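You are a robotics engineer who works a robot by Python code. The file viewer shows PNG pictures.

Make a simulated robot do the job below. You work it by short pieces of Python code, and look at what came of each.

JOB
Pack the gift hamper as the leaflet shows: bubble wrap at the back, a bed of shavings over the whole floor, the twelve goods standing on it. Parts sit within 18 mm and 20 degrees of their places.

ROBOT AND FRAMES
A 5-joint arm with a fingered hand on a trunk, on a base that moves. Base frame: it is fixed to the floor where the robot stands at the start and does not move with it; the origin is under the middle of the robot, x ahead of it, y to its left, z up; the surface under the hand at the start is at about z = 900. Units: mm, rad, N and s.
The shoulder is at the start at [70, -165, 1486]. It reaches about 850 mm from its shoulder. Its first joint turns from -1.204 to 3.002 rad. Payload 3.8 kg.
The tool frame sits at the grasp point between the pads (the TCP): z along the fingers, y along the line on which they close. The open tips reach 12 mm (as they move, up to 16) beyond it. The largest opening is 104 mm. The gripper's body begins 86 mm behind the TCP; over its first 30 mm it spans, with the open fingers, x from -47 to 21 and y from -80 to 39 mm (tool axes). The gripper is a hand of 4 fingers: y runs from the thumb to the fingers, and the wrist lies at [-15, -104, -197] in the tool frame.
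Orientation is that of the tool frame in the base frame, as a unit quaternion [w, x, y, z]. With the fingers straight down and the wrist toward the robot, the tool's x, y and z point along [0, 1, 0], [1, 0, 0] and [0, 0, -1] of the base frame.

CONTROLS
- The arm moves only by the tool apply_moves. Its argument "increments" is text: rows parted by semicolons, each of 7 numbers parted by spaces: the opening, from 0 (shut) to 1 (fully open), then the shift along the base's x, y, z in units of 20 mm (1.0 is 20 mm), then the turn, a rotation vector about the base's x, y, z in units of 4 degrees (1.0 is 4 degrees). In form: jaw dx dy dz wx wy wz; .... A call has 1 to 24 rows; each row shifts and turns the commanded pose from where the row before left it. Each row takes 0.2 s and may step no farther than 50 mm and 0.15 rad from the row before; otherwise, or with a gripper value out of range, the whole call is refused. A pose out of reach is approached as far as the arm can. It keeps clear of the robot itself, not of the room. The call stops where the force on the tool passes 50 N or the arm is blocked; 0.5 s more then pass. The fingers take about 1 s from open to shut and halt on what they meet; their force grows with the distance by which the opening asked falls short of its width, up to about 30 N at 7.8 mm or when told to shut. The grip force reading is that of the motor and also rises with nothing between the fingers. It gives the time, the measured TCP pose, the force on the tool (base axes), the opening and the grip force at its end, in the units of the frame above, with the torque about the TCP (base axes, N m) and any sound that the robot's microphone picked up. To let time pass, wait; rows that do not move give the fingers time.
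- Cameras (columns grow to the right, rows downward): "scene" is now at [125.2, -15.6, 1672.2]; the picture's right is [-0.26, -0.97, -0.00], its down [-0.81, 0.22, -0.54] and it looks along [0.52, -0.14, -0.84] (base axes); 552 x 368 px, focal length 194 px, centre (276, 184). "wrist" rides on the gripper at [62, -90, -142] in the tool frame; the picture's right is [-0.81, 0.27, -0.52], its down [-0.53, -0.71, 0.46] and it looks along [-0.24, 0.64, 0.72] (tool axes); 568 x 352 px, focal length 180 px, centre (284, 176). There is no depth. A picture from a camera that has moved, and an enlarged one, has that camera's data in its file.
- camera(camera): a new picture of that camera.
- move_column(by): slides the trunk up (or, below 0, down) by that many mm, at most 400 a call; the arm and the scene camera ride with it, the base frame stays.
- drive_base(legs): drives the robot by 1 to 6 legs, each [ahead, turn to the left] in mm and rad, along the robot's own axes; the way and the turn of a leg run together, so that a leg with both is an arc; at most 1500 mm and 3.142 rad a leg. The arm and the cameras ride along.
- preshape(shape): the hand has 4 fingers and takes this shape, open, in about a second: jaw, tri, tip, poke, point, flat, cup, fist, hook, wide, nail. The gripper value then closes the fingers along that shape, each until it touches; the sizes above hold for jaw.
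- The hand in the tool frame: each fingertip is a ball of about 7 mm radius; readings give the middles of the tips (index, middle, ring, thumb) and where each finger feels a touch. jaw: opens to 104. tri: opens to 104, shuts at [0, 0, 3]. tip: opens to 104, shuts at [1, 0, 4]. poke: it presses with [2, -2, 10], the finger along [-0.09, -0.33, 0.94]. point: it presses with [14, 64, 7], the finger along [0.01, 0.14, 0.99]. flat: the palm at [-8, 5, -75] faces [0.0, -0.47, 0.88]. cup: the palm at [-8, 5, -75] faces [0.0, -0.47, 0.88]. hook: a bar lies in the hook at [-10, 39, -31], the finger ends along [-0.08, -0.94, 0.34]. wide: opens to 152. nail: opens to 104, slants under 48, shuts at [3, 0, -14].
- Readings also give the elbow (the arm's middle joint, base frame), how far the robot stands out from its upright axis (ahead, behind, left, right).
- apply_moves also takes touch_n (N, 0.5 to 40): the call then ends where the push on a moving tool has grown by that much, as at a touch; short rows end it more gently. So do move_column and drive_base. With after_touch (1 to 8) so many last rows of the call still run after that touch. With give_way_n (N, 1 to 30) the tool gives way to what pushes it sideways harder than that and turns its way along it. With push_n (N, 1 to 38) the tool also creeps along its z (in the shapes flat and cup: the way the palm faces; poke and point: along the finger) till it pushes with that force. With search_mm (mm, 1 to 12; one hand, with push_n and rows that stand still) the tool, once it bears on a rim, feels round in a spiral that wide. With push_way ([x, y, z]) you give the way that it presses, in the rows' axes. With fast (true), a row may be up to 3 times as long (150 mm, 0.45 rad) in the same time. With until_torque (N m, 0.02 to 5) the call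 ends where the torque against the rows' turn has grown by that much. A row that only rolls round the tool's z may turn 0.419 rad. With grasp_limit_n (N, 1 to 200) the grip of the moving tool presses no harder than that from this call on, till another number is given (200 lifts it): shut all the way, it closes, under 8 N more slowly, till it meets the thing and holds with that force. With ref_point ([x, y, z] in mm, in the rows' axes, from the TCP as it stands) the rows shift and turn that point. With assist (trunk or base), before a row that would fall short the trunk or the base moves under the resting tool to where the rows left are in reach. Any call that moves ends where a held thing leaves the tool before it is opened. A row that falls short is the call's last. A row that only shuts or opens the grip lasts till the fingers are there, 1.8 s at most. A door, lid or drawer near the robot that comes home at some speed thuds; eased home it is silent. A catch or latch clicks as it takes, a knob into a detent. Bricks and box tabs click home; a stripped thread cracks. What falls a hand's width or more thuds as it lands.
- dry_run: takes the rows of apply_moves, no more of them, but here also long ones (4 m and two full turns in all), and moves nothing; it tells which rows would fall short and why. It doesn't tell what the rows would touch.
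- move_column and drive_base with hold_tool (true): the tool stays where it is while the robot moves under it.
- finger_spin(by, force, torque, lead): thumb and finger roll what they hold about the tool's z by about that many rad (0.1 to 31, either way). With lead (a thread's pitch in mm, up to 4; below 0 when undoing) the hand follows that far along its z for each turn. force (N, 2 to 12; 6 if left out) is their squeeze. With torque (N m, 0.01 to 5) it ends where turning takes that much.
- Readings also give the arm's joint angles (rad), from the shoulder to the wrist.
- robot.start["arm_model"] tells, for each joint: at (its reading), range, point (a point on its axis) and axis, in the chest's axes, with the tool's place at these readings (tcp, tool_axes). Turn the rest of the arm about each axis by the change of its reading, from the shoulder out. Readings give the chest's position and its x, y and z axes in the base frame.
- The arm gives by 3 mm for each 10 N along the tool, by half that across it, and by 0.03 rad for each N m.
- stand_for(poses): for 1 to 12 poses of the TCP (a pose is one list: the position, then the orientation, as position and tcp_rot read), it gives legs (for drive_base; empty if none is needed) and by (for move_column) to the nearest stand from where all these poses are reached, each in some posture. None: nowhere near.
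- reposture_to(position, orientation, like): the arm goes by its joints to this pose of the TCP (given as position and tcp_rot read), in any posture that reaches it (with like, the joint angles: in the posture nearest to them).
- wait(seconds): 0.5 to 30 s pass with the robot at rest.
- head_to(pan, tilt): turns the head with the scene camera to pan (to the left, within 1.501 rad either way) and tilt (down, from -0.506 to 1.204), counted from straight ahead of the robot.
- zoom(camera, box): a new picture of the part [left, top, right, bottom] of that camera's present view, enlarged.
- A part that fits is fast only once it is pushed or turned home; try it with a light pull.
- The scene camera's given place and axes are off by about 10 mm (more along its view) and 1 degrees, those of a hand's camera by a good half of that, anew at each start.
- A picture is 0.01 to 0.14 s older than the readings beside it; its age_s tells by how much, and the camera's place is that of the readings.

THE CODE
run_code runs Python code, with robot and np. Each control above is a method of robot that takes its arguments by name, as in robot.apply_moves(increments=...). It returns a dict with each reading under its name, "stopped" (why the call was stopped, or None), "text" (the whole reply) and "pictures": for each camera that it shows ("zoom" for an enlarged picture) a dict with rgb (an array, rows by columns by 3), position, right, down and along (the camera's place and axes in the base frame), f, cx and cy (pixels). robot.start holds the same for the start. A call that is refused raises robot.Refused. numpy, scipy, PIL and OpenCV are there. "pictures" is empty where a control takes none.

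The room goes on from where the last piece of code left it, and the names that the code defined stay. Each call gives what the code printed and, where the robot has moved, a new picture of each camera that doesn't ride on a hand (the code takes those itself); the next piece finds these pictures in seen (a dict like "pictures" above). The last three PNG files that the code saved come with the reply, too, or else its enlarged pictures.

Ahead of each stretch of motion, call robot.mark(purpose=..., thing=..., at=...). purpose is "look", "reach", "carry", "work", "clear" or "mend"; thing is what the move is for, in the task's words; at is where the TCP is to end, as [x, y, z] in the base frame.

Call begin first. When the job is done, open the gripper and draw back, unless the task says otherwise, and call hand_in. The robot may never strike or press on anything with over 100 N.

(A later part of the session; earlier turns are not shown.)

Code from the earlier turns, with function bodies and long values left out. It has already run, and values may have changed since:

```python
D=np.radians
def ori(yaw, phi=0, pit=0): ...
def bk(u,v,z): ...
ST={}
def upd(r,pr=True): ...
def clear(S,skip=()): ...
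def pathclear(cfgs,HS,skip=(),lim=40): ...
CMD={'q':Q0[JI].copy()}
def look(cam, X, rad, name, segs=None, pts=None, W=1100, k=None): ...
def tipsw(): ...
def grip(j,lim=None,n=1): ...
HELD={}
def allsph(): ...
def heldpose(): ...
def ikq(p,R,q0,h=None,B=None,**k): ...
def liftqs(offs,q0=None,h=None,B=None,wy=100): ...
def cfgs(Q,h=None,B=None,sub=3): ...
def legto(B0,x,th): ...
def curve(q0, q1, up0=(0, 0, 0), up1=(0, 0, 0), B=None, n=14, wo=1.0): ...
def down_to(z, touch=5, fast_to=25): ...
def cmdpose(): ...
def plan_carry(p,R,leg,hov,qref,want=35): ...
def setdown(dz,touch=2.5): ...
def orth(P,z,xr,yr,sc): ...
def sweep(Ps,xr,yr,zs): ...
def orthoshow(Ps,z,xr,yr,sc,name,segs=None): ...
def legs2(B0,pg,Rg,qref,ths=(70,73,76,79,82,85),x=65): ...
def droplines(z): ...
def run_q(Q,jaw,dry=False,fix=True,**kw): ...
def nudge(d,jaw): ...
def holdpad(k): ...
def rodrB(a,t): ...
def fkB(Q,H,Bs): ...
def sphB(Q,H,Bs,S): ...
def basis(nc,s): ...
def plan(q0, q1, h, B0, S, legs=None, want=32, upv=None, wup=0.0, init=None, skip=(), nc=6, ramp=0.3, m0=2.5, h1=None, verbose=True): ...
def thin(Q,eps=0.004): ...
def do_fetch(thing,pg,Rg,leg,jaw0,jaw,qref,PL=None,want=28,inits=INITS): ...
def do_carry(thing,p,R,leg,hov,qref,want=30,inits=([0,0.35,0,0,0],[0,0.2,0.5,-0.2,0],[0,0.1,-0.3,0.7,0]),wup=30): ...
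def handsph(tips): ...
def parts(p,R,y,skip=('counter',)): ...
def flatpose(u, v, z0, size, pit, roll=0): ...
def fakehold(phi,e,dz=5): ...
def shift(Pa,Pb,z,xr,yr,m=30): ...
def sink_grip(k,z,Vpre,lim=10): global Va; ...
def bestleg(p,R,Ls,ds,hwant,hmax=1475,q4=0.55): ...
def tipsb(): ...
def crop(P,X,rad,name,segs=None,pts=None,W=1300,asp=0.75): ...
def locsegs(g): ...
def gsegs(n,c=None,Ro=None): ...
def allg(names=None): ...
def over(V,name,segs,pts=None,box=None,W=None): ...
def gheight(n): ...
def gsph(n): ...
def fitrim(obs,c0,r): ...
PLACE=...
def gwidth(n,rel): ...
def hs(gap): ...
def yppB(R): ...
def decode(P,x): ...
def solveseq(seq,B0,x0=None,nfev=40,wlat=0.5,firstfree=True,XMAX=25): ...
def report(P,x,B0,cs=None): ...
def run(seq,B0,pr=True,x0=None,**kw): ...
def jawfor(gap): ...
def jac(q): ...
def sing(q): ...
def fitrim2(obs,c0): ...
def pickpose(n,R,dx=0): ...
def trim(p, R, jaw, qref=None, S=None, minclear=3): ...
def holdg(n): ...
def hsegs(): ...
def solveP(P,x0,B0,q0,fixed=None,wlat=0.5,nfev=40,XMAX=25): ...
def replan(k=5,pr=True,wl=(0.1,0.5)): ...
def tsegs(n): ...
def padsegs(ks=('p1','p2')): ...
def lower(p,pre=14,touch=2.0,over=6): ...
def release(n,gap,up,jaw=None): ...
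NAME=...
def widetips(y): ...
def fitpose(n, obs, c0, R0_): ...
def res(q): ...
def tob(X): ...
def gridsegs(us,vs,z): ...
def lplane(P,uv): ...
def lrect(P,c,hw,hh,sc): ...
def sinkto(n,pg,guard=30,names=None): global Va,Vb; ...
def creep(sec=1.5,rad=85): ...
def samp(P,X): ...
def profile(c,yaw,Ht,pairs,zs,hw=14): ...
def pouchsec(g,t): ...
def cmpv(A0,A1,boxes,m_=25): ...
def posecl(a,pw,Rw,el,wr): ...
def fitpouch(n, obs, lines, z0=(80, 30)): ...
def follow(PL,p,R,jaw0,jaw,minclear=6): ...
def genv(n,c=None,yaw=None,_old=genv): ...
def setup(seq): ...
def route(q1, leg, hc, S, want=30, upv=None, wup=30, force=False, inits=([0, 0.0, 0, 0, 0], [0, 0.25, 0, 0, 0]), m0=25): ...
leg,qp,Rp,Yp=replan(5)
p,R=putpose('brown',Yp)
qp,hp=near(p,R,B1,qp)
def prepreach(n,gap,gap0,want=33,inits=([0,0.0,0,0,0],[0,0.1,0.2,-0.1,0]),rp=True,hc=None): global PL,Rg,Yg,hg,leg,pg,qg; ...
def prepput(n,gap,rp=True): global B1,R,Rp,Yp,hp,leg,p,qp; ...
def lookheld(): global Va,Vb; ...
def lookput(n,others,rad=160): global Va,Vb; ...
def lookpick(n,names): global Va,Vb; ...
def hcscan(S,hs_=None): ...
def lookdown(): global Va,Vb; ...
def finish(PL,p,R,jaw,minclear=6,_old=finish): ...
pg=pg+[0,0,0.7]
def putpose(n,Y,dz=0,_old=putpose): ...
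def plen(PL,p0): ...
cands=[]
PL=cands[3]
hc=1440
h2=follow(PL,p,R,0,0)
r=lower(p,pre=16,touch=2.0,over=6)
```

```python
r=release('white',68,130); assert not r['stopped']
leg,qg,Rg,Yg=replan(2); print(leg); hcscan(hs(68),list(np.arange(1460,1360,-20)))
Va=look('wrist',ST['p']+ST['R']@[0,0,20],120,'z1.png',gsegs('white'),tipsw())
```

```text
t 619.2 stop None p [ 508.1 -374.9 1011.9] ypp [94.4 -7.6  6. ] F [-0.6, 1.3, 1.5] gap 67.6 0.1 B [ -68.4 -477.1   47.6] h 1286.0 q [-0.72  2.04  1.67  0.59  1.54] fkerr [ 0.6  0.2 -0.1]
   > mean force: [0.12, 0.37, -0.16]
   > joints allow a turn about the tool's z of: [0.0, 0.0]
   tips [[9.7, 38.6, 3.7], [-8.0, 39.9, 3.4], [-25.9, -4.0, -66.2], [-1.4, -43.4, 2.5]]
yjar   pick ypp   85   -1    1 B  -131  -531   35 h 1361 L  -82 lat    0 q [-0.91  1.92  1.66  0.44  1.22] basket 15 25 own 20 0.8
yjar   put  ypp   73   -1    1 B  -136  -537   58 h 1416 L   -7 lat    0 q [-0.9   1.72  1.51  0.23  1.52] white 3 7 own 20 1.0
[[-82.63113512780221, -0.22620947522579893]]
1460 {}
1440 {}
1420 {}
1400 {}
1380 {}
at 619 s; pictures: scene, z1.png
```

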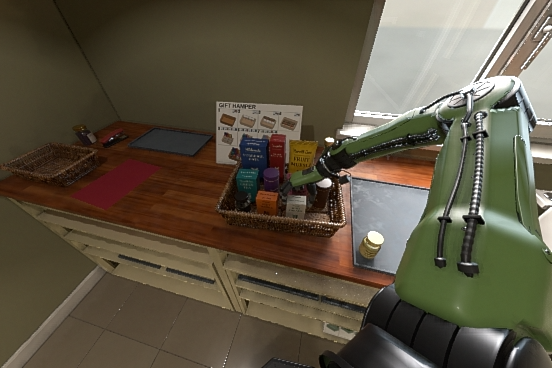

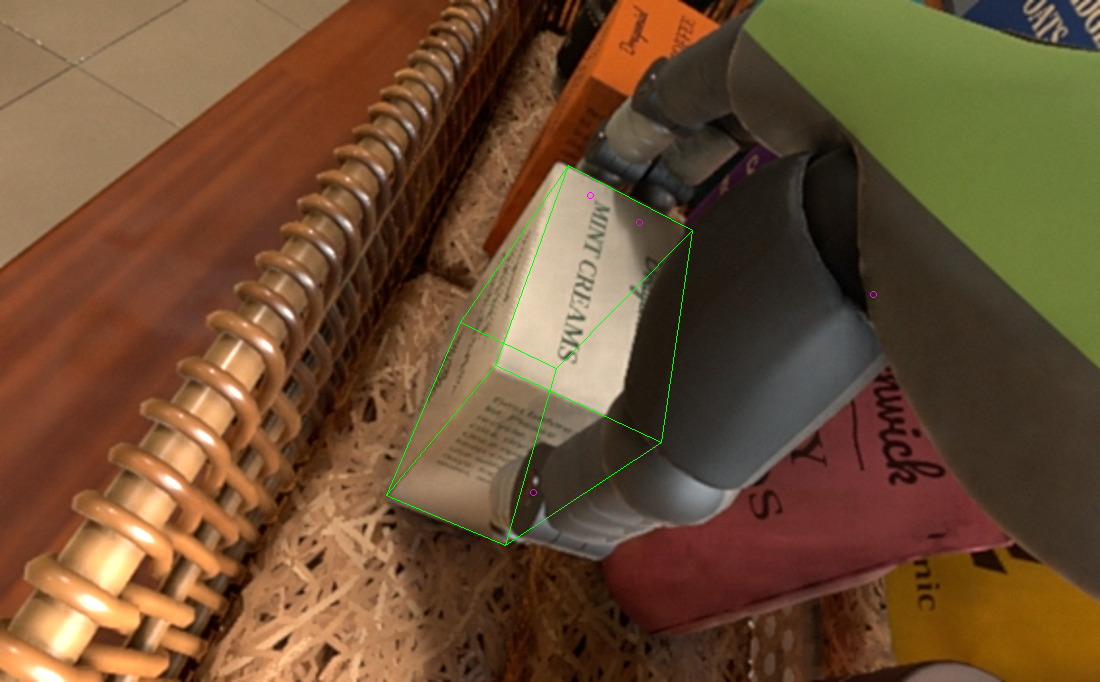

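```python
r=upd(robot.move_column(by=float(1425-ST['h']))); assert not r['stopped']
sg=allg(['white','orange'])
Va=look('wrist',bk(-75,-40,990),140,'z1.png',sg,tipsw()); Vb=look('scene',bk(-50,-40,1000),190,'z2.png',sg+tsegs('yjar'),tipsw())
m='yjar'
for ph_ in (-1,4,8):
  for Y_ in (55,65,75,85,95,110):
    R_=ori(Y_,ph_,1); c_=bk(*PLACE[m])+[0,0,gheight(m)-9]; p_=c_-3.7*R_[:,2]
    S_=hs(51); X_=np.c_[p_+S_[:,:3]@R_.T,S_[:,3]]
    print(ph_,Y_,{k:v for k,v in clear(X_).items() if v[0]<22})
```

```text
t 621.4 stop None p [ 507.5 -374.5 1149.8] ypp [94.6 -7.7  6.2] F [-0.5, 0.0, -0.1] gap 66.0 0.1 B [ -69.1 -476.7   47.6] h 1424.6 q [-0.72  2.04  1.67  0.59  1.54] fkerr [ 0.2 -0.2 -2.1]
-1 55 {'pink': (17.1, 16), 'brown': (3.8, 26), 'white': (11.9, 3)}
-1 65 {'pink': (20.2, 16), 'brown': (5.3, 26), 'white': (9.1, 3)}
-1 75 {'brown': (8.5, 26), 'white': (7.5, 3)}
-1 85 {'basket': (21.4, 31), 'brown': (13.0, 25), 'white': (4.8, 13)}
-1 95 {'basket': (21.0, 31), 'brown': (16.1, 23), 'white': (2.6, 13)}
-1 110 {'brown': (19.3, 22), 'white': (1.8, 13)}
4 55 {'pink': (18.5, 16), 'brown': (6.3, 26), 'white': (11.0, 4)}
4 65 {'brown': (8.2, 26), 'white': (8.5, 3)}
4 75 {'brown': (11.6, 26), 'white': (7.1, 3)}
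4 85 {'basket': (21.5, 31), 'brown': (16.2, 26), 'white': (4.7, 13)}
4 95 {'basket': (20.9, 31), 'brown': (20.0, 24), 'white': (2.8, 13)}
4 110 {'basket': (21.9, 32), 'white': (2.4, 13)}
8 55 {'pink': (19.9, 16), 'brown': (8.5, 26), 'white': (9.8, 4)}
8 65 {'brown': (10.8, 26), 'white': (7.6, 4)}
8 75 {'brown': (14.3, 26), 'white': (6.5, 4)}
8 85 {'basket': (21.5, 31), 'brown': (18.8, 26), 'white': (4.6, 13)}
8 95 {'basket': (20.9, 31), 'white': (2.9, 13)}
8 110 {'basket': (21.6, 32), 'white': (2.8, 13)}
at 621 s; pictures: scene, z1.png, z2.png
```

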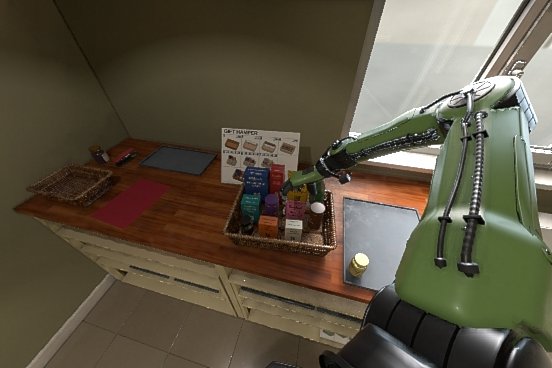

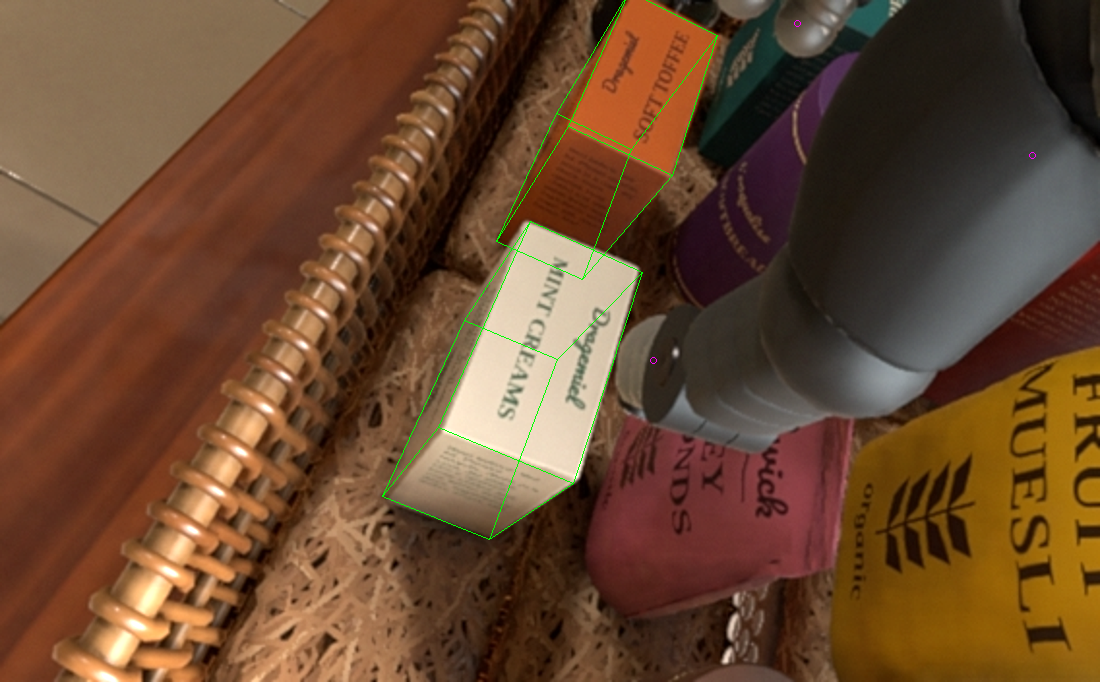

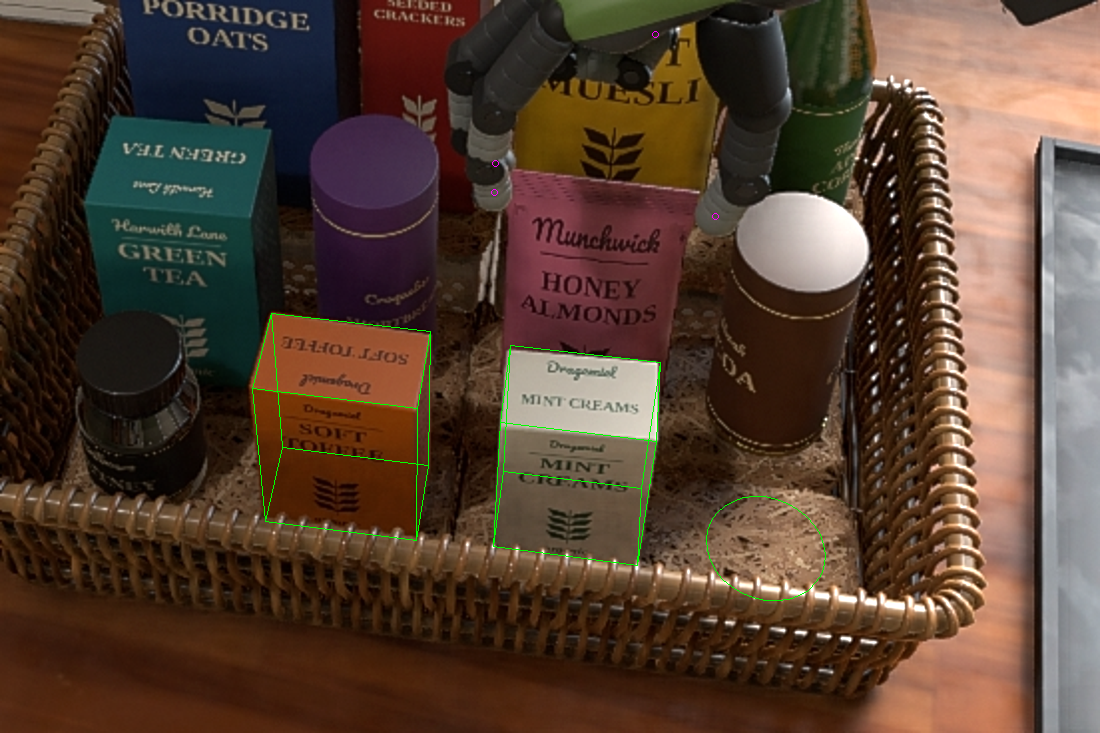

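```python
n='yjar'; leg,qg,Rg,Yg=replan(2); prepreach(n,64,68,rp=False)
assert PL['viol']<2
robot.mark(purpose='reach',thing=NAME[n],at=pg.round().tolist())
h2=follow(PL,pg,Rg,jawfor(68),jawfor(64),minclear=15)
lookpick(n,['yjar'])
```

```text
yjar   pick ypp   85   -1    1 B  -131  -531   35 h 1361 L  -82 lat    0 q [-0.91  1.91  1.66  0.44  1.22] basket 15 25 own 20 0.8
yjar   put  ypp   73   -1    1 B  -136  -536   58 h 1416 L   -7 lat    0 q [-0.9   1.72  1.51  0.24  1.52] white 3 7 own 20 1.0
yjar leg [[-82.55  -0.23]] B1 [-131.13 -530.89    0.61] pg [ 434.57 -626.9   988.19] [84.5 -0.5  1.1] [-0.91  1.91  1.66  0.45  1.21] 1361.784078869377 [0.46 0.97 0.38]
down {'yjar': (8.4, 'sph30', '10/11'), 'basket': (24.8, 'sph15', '11/11')} base 142.8
   drive as it stands {}
   plan cost 349 viol 0.0 qc None of 34 {} tilt None zmax 1151.0
   plan cost 349 viol 0.0 qc None of 34 {} tilt None zmax 1151.0
no first arm move [[ 453. -560. 1151.]
 [ 452. -565. 1143.]
 [ 450. -573. 1128.]
 [ 448. -582. 1114.]
 [ 446. -590. 1101.]
 [ 443. -599. 1088.]
 [ 441. -608. 1076.]
 [ 437. -618. 1062.]
 [ 435. -627. 1052.]]
t 623.2 stop None p [ 456.  -558.7 1150.4] ypp [81.8 -7.8  6.1] F [-0.3, -0.5, -0.6] gap 66.0 0.0 B [-128.6 -530.5   34.8] h 1424.3 q [-0.72  2.04  1.67  0.59  1.54] fkerr [ 0.7 -0.9 -1.2]
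   q2 [-0.92  1.9   1.66  0.44  1.21] h 1365.3996733724362
   arm path 6 {}
t 624.7 stop None p [ 434.1 -629.9 1046.4] ypp [84.6 -0.9  1.5] F [-0.4, -0.2, 0.3] gap 62.6 0.0 B [-127.9 -530.9   34.8] h 1424.2 q [-0.92  1.9   1.65  0.45  1.2 ] fkerr [-1.2 -1.2 -1. ]
   > joints allow a turn about the tool's z of: [0.0, 0.0]
   off [-0.5 -3.  58.2] turn [0.4 0.3 0.1]
at 625 s; pictures: scene, z1.png, z2.png
```

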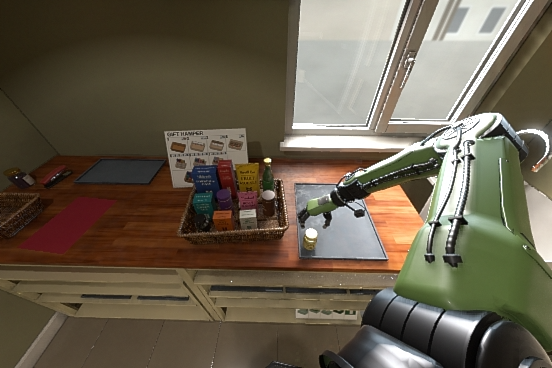

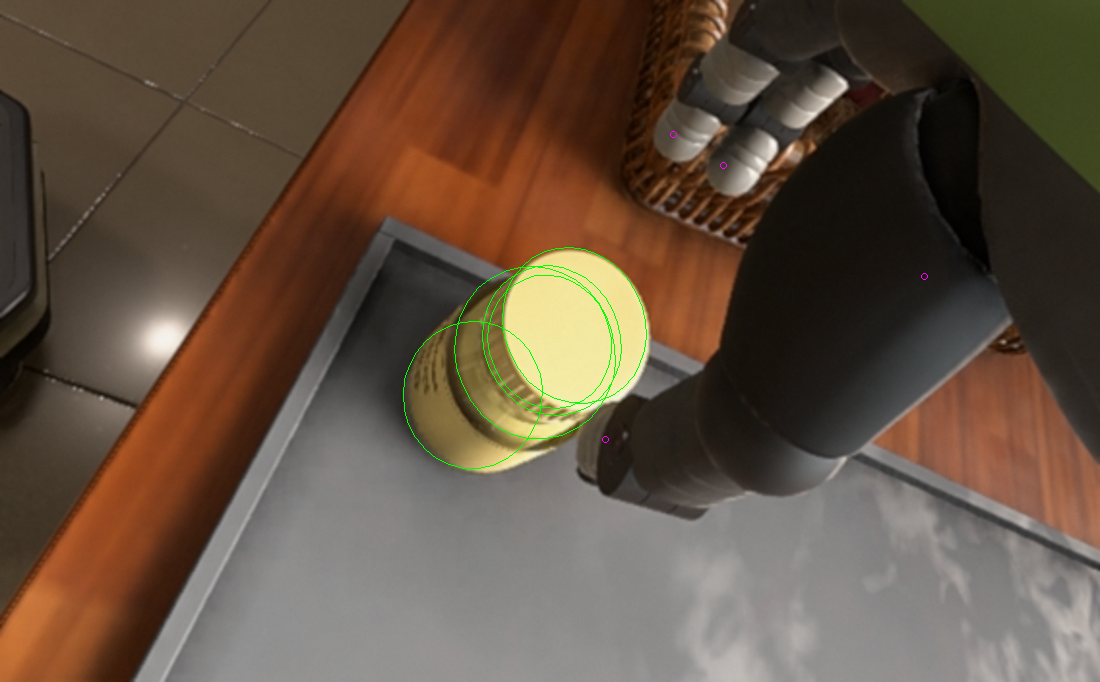

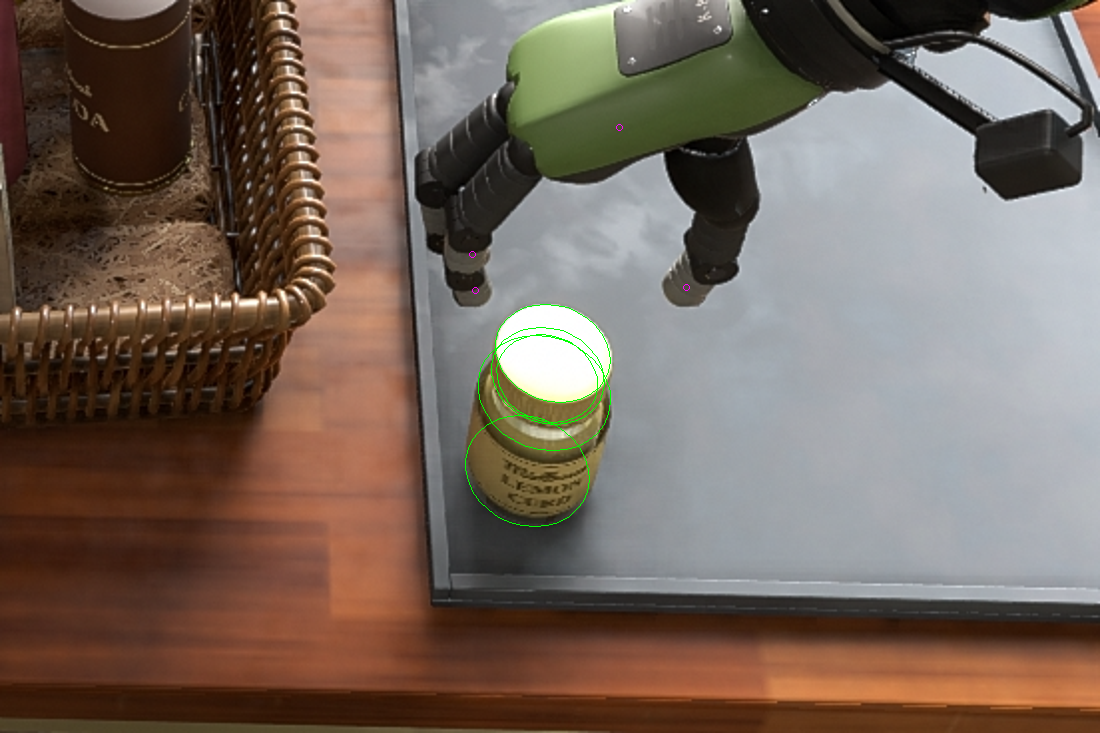

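```python
r=sinkto('yjar',pg,guard=22)
```

```text
t 625.8 stop None p [ 435.8 -628.1 1013. ] ypp [84.6 -0.9  1.3] F [-0.3, -0.1, 0.4] gap 62.6 0.1 B [-127.7 -530.7   34.8] h 1387.8 q [-0.92  1.9   1.65  0.45  1.21] fkerr [-0.5  0.1  1.2]
t 628.0 stop None p [ 434.4 -629.4  984.8] ypp [84.6 -0.9  1.5] F [0.0, 0.2, 0.5] gap 62.6 0.1 B [-128.3 -530.2   34.8] h 1361.3 q [-0.92  1.9   1.66  0.45  1.21] fkerr [ 0.1 -2.3 -0. ]
   off [-0.2 -2.5 -3.4]
at 628 s; pictures: scene, z1.png, z2.png
```

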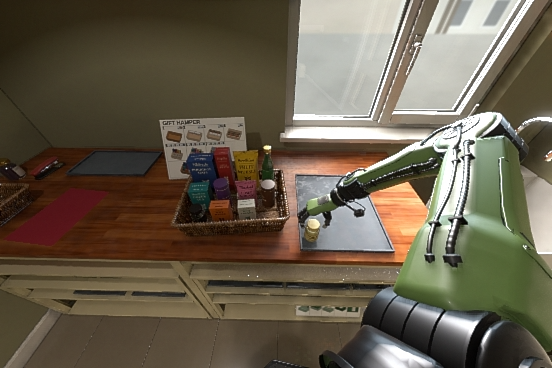

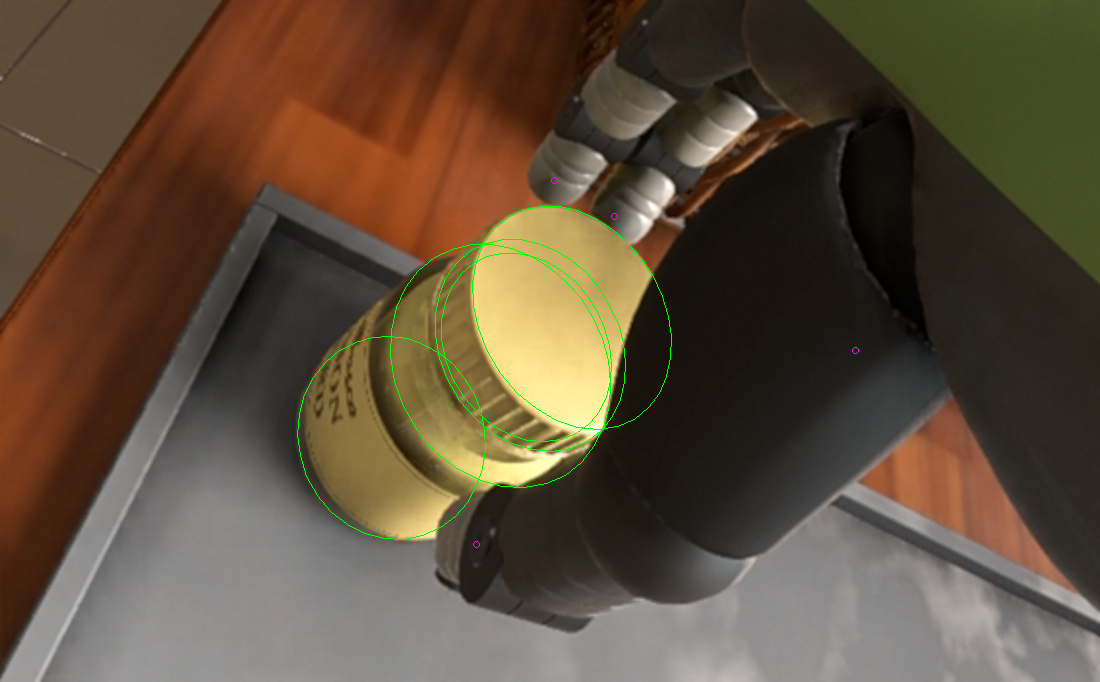

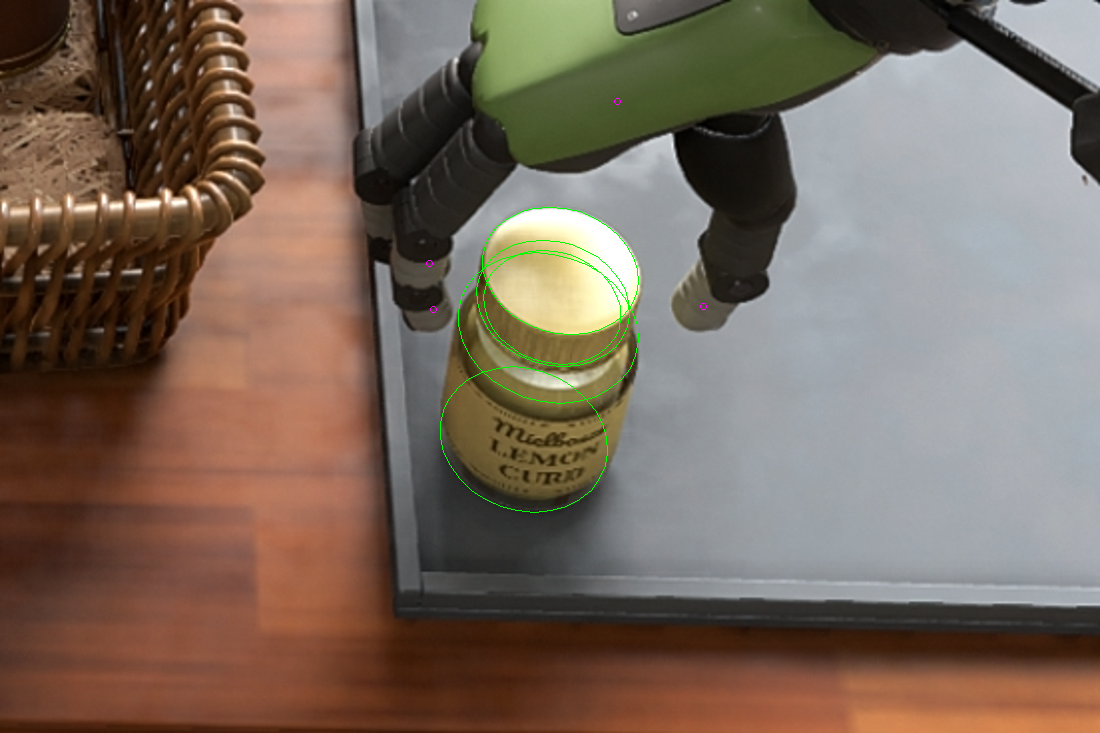

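```python
r=grip(0,20,6); holdg('yjar'); lookheld(); prepput('yjar',51)
```

```text
t 631.0 stop None p [ 434.7 -629.8  985.1] ypp [84.7 -0.9  1.6] F [0.0, 0.4, -0.5] gap 34.7 19.9 B [-128.3 -529.9   34.8] h 1361.4 q [-0.92  1.9   1.65  0.46  1.21] fkerr [-0.4 -2.6 -0.6]
   > mean force: [0.0, 0.56, 0.3]
   > touch: [[8.5, 21.7, 3.5], [-7.0, 20.9, 4.7], -, [-0.7, -22.4, 3.3]]
   > joints allow a turn about the tool's z of: [0.0, 0.0]
   tips [[9.7, 26.0, 4.7], [-8.6, 25.5, 3.4], [-25.2, -4.8, -65.2], [-0.6, -27.0, 3.3]]
yjar   put  ypp   74   -1    2 B  -133  -535   57 h 1416 L   -7 lat    0 q [-0.89  1.71  1.51  0.25  1.5 ] white 3 7 own 20 1.0
[[-6.959324451280393, 0.39430468385570716]]
[ 510.53 -465.26 1011.6 ] [73.6 -0.9  1.6] [-0.89  1.7   1.51  0.25  1.49] 1415.6593533634198 [0.44 1.02 0.37]
down held {'basket': (19.6, 'sph71', '14/14'), 'brown': (9.2, 'sph27', '14/14'), 'white': (14.6, 'sph4', '14/14'), 'f1': (-5.2, 'sph75', '14/14'), 'pink': (27.2, 'sph16', '14/14'), 'm1': (17.0, 'sph67', '14/14'), 'floor': (16.8, 'sph75', '14/14'), 'counter': (26.8, 'sph75', '14/14')}
up open {'brown': (7.8, 'sph27', '14/14'), 'white': (10.7, 'sph4', '14/14'), 'pink': (26.1, 'sph16', '14/14'), 'basket': (18.4, 'sph32', '14/14')}
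lift {'basket': (27.8, 'sph16', '0/11'), 'counter': (-0.7, 'sph75', '0/11')}
at 631 s; pictures: scene, z1.png, z2.png
```

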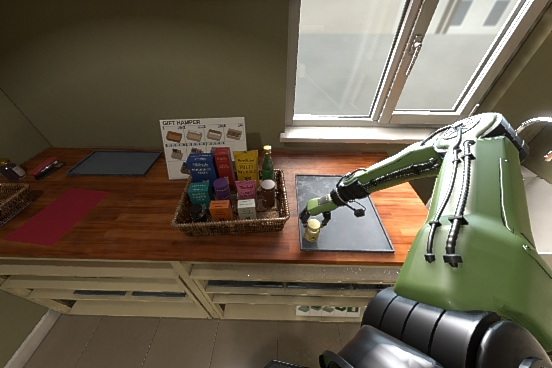

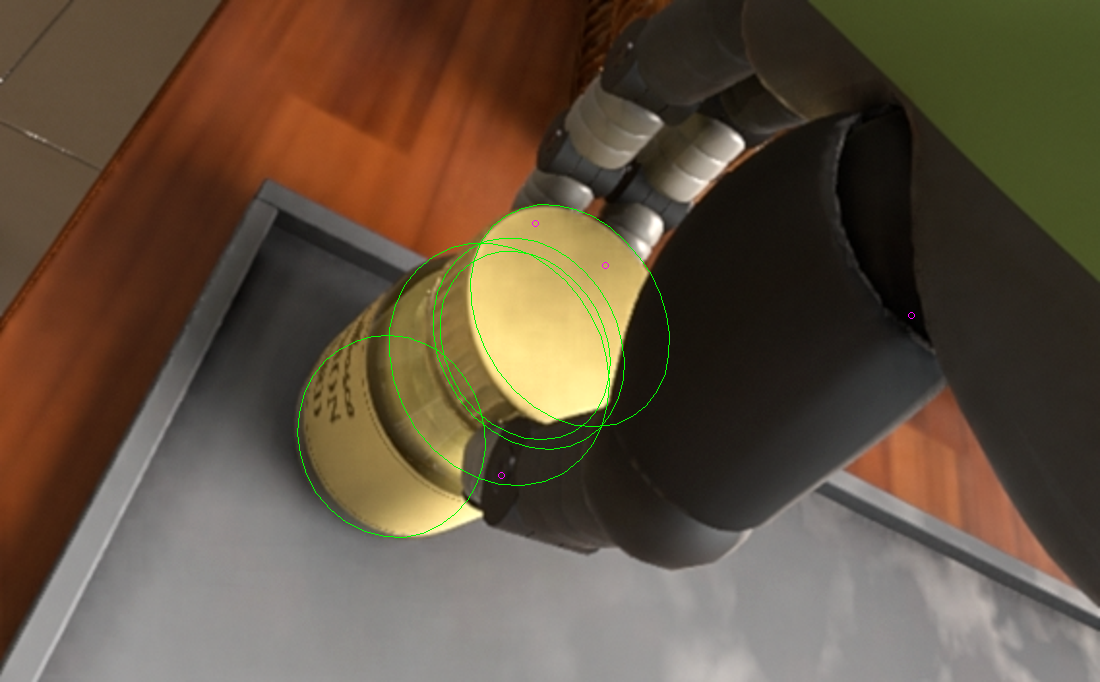

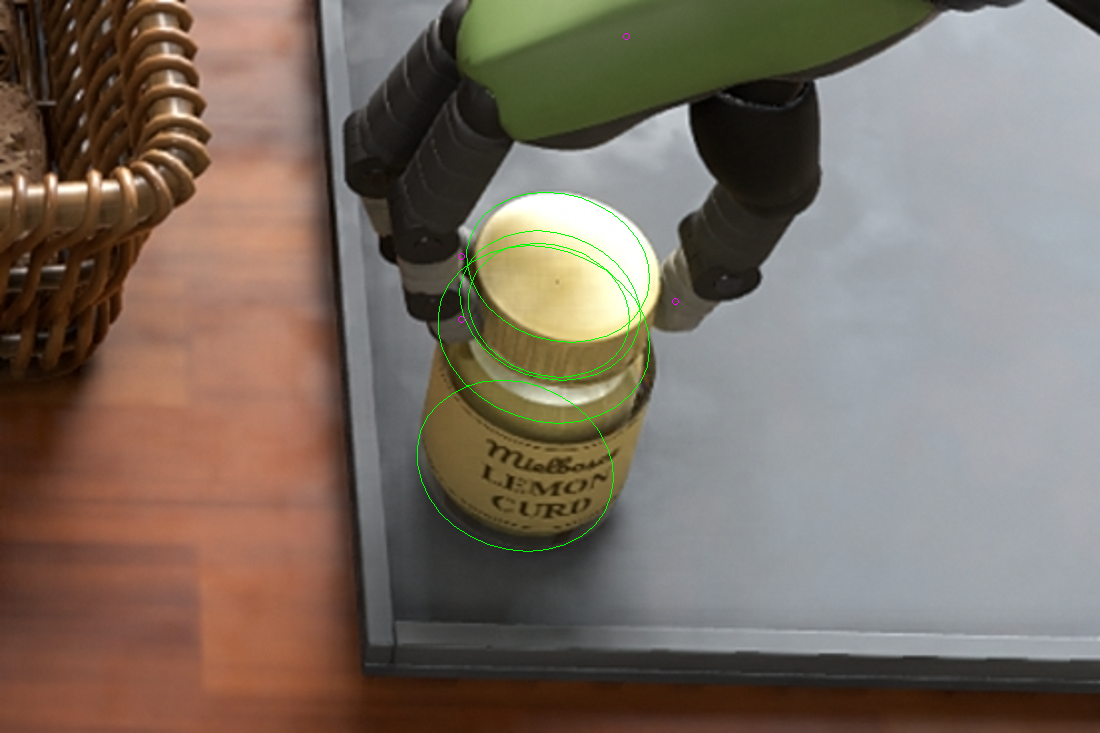

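```python
HELD['c']=HELD['c']+[0,-1.3,0]; Yp=Yp+D(2); prepput('yjar',52,rp=False)
robot.mark(purpose='carry',thing=NAME['yjar'],at=p.round().tolist())
r=upd(robot.move_column(by=float(1485-ST['h']))); assert not r['stopped']; print(r['fingertips']); lookheld()
PL=route(qp,leg,ST['h'],allsph(),upv=HELD['R'][:,2],wup=60,want=32,force=True,inits=([0,0.1,0,0,0],[0.1,0.15,0.1,0,0]))
print(PL['Q1'] is None, PL['p'][::4].round())
```

```text
[ 510.98 -464.02 1011.64] [75.6 -0.9  1.6] [-0.89  1.71  1.49  0.29  1.48] 1412.4465104881374 [0.44 1.03 0.37]
down held {'basket': (19.4, 'sph71', '14/14'), 'brown': (9.1, 'sph27', '14/14'), 'white': (13.1, 'sph14', '14/14'), 'f1': (-5.2, 'sph75', '14/14'), 'pink': (27.6, 'sph16', '14/14'), 'm1': (16.8, 'sph67', '14/14'), 'floor': (16.8, 'sph75', '14/14'), 'counter': (26.8, 'sph75', '14/14')}
up open {'brown': (8.2, 'sph27', '14/14'), 'white': (9.1, 'sph4', '14/14'), 'pink': (26.1, 'sph14', '14/14'), 'basket': (18.8, 'sph32', '14/14')}
lift {'basket': (27.8, 'sph16', '0/11'), 'counter': (-0.7, 'sph75', '0/11')}
t 633.0 stop None p [ 435.6 -631.9 1108.9] ypp [84.5 -0.9  1.3] F [0.6, 1.0, -3.1] gap 35.0 20.1 B [-127.4 -531.8   34.8] h 1487.6 q [-0.92  1.9   1.65  0.45  1.2 ] fkerr [-0.  -1.6 -1.4]
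   > touch: [[8.2, 21.4, 4.2], [-6.9, 21.5, 4.8], -, [-1.4, -22.2, 2.4]]
[[9.7, 26.0, 4.7], [-8.6, 25.5, 3.4], [-25.2, -4.8, -65.2], [-0.6, -27.0, 3.3]]
   drive as it stands {'basket': (18.6, 'sph75', '9/20'), 'white': (38.9, 'sph67', '18/20')}
   plan cost 3807 viol 0.3 qc [-0.96  1.92  1.46  0.79  0.97] of 53 {'brown': (22.3, 52)} tilt 2.5302025085019566 zmax 1124.0
   plan cost 9303 viol 1.1 qc [-0.87  1.92  1.67  0.37  1.35] of 53 {'brown': (22.1, 50)} tilt 6.618336864560268 zmax 1143.0
False [[ 436. -628. 1111.]
 [ 437. -633. 1112.]
 [ 438. -638. 1114.]
 [ 439. -643. 1116.]
 [ 440. -648. 1118.]
 [ 442. -658. 1122.]
 [ 452. -606. 1124.]
 [ 453. -494. 1124.]
 [ 454. -444. 1124.]
 [ 475. -459. 1121.]
 [ 489. -463. 1117.]
 [ 501. -465. 1110.]
 [ 509. -466. 1097.]
 [ 512. -466. 1087.]]
at 633 s; pictures: scene, z1.png, z2.png
```

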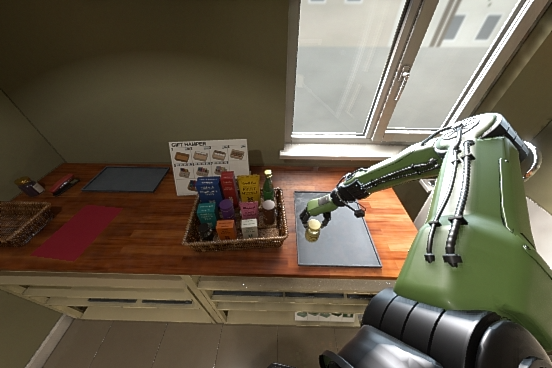

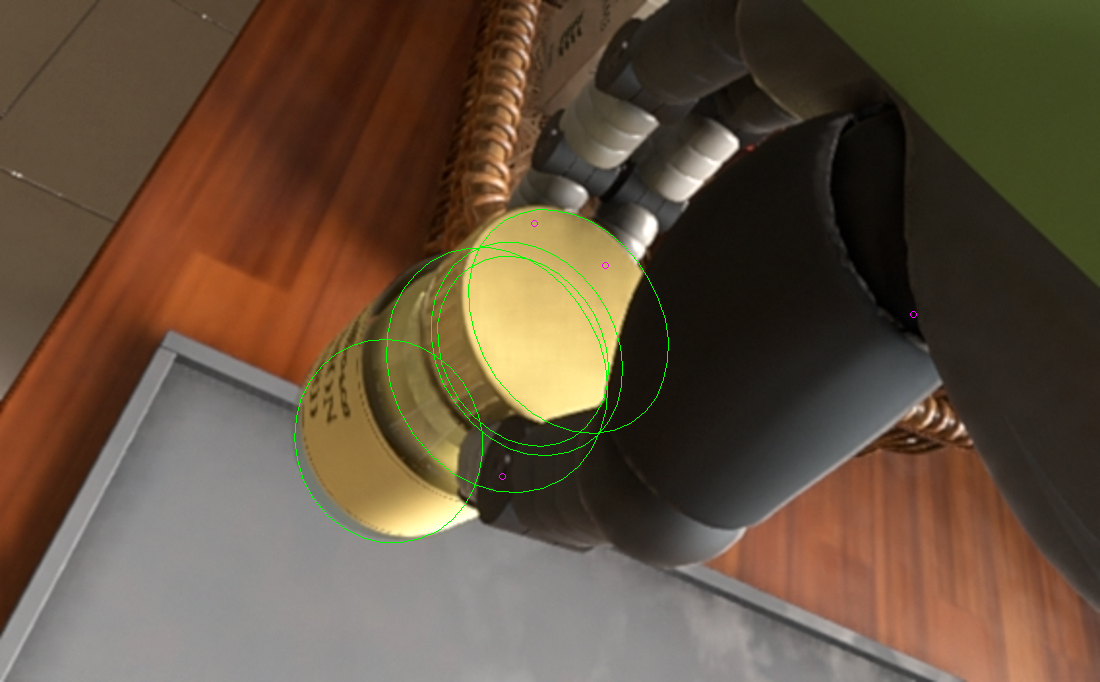

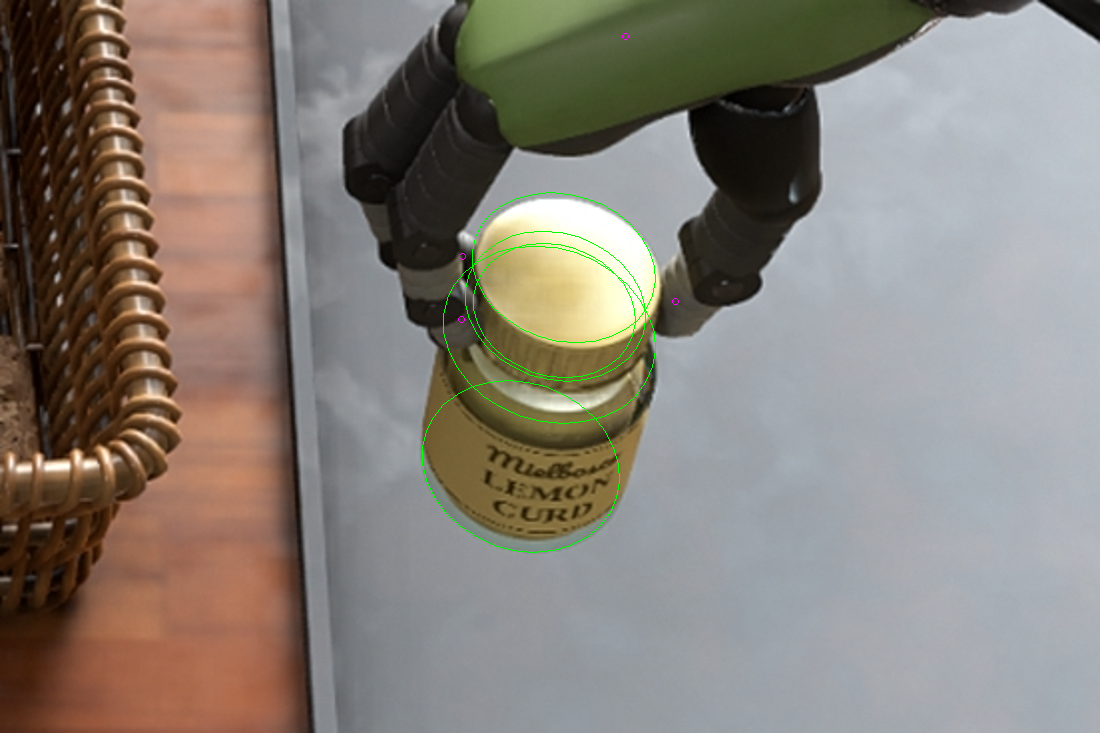

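```python
PL=route(qp,leg,ST['h'],allsph(),upv=HELD['R'][:,2],wup=60,want=27,inits=([0,0.05,0,0,0],[0.05,0.1,0.05,0,0]))
print(PL['Q1'] is None, PL['p'][::4].round()); assert PL['Q1'] is None and PL['viol']<2
h2=follow(PL,p,R,0,0,minclear=12); heldpose(); print(ST['fingertips'])
print(pathclear([(CMD['q'],h,ST['B']) for h in np.linspace(ST['h'],h2,20)],allsph()))
lookput('yjar',['white','brown'],rad=130)
```

```text
drive as it stands {'basket': (18.6, 'sph75', '9/20'), 'white': (38.9, 'sph67', '18/20')}
   plan cost 965 viol 0.3 qc None of 34 {'basket': (19.8, 0), 'brown': (22.3, 33)} tilt 4.036869111085255 zmax 1119.0
   plan cost 1058 viol 0.2 qc None of 34 {'basket': (19.8, 0), 'brown': (22.3, 33)} tilt 2.0492291615704668 zmax 1133.0
True [[ 425. -409. 1111.]
 [ 432. -415. 1113.]
 [ 445. -426. 1117.]
 [ 457. -439. 1119.]
 [ 471. -452. 1117.]
 [ 487. -459. 1112.]
 [ 500. -462. 1105.]
 [ 508. -464. 1095.]
 [ 512. -466. 1087.]]
t 635.0 stop None p [ 427.3 -412.7 1109.5] ypp [106.7  -0.8   1.4] F [0.3, 0.3, -2.7] gap 34.8 20.1 B [-133.4 -534.5   57.1] h 1486.6 q [-0.92  1.9   1.65  0.45  1.2 ] fkerr [ 2.  -1.1 -0.5]
   > touch: [[8.1, 20.3, 3.8], [-6.8, 21.1, 3.9], -, [-0.6, -21.8, 3.8]]
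   q2 [-0.89  1.72  1.5   0.29  1.48] h 1410.1828505363067
   arm path 10 {'basket': (19.0, 'sph75', '0/27'), 'brown': (23.0, 'sph76', '27/27')}
t 637.9 stop None p [ 511.6 -463.9 1089.3] ypp [75.8 -1.1  1.7] F [0.3, 0.7, -2.6] gap 34.5 20.5 B [-133.  -535.    57.1] h 1486.4 q [-0.89  1.72  1.5   0.29  1.48] fkerr [ 0.9 -0.   0.7]
   > touch: [[6.6, 20.9, 4.2], [-7.7, 21.6, 3.9], -, [-0.2, -23.2, 3.3]]
   > joints allow a turn about the tool's z of: [0.0, 0.0]
   off [ 0.6  0.1 77.7] turn [0.2 0.2 0.2]
   held at u,v,z [ -82.7 -141.6 1009.7] yaw,pitch,roll [-13.5   0.2   0.2] lowest 1004.3
[[8.0, 25.7, 3.2], [-8.6, 25.5, 3.4], [-24.4, -4.3, -65.1], [-0.6, -27.0, 3.3]]
{'basket': (19.7, 'sph71', '19/19'), 'brown': (9.1, 'sph27', '19/19'), 'white': (13.3, 'sph4', '19/19'), 'f1': (-5.2, 'sph75', '19/19'), 'pink': (27.3, 'sph16', '19/19'), 'm1': (16.4, 'sph67', '19/19'), 'floor': (16.8, 'sph75', '19/19'), 'counter': (26.8, 'sph75', '19/19')}
at 638 s; pictures: scene, z1.png, z2.png
```

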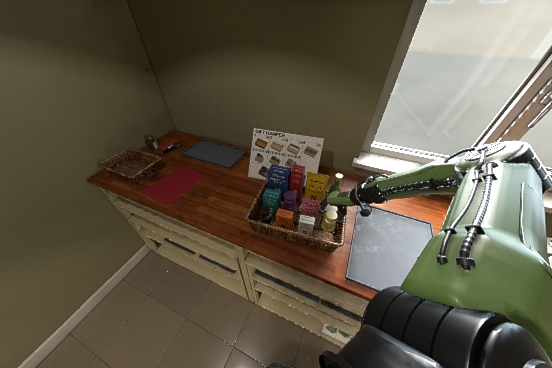

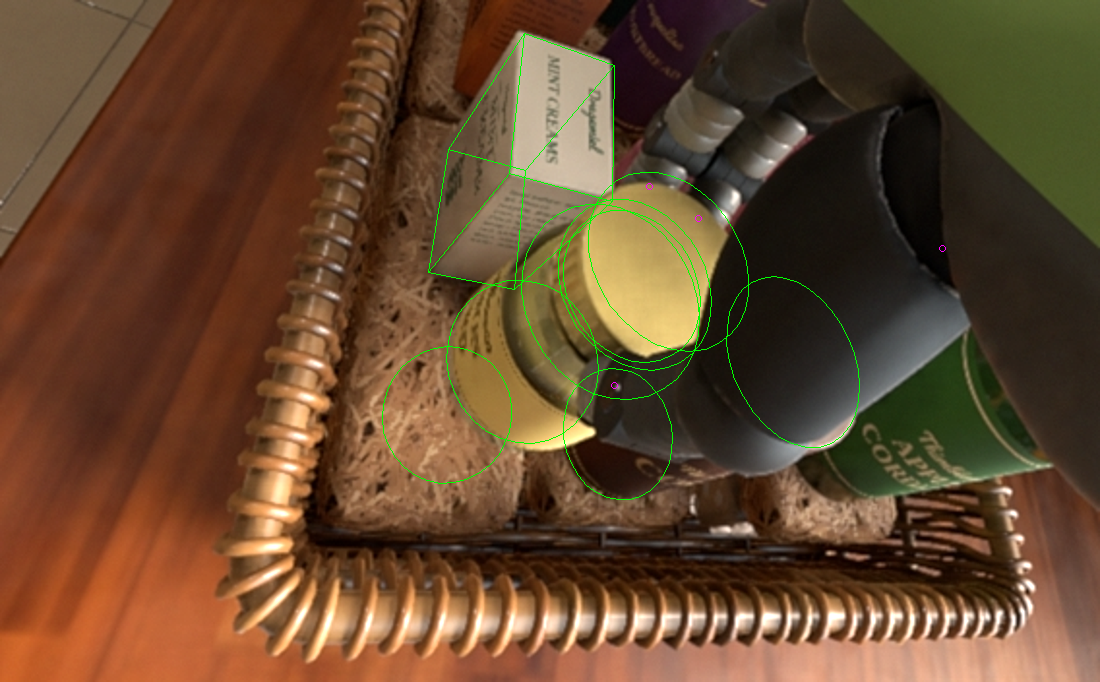

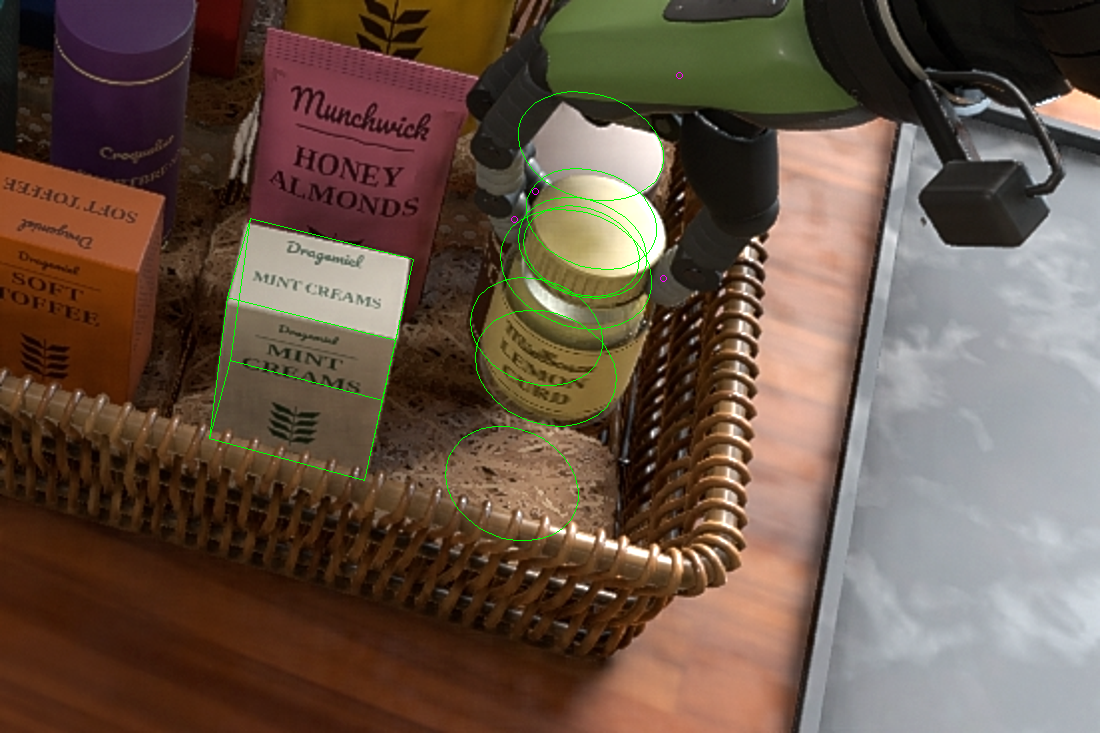

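```python
HELD['c']=HELD['c']+[0,-1.8,0]
r=lower(p,pre=18,touch=2.5,over=6); print(r['fingertips']); lookdown()
print(pathclear([(CMD['q'],h,ST['B']) for h in np.linspace(ST['h'],1485,20)],hs(52)))
```

```text
t 639.2 stop None p [ 510.8 -464.  1030.8] ypp [75.8 -1.   1.7] F [0.1, -0.2, -2.4] gap 34.5 20.0 B [-133.7 -535.1   57.1] h 1427.8 q [-0.89  1.72  1.5   0.29  1.48] fkerr [ 0.4 -0.7  0.1]
   > touch: [[7.2, 20.9, 3.9], [-7.4, 20.5, 3.8], -, [-0.8, -22.4, 3.1]]
t 641.1 stop the force on the tool changed by as much as was asked; the commanded pose is now the measured one p [ 510.6 -465.4 1011.1] ypp [75.8 -1.1  1.7] F [-0.1, 0.5, 0.0] gap 35.0 19.7 B [-131.6 -534.8   57.1] h 1410.3 q [-0.89  1.72  1.5   0.29  1.48] fkerr [-1.3 -1.3 -0.9]
   > touch: [[7.3, 20.6, 3.8], [-8.5, 21.2, 3.9], -, [-1.2, -22.6, 3.5]]
   > stopped: the force on the tool changed by as much as was asked; the commanded pose is now the measured one
   held at u,v,z [ -84.4 -144.7  931.4] yaw,pitch,roll [-13.5   0.2   0.2] lowest 926.0
[[7.7, 25.7, 4.0], [-8.6, 25.5, 3.4], [-24.4, -4.3, -65.1], [-1.0, -26.9, 2.8]]
{'basket': (18.7, 'sph32', '0/19'), 'pink': (25.5, 'sph14', '0/19'), 'brown': (7.5, 'sph27', '0/19'), 'white': (9.3, 'sph4', '0/19')}
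at 641 s; pictures: scene, z1.png, z2.png
```

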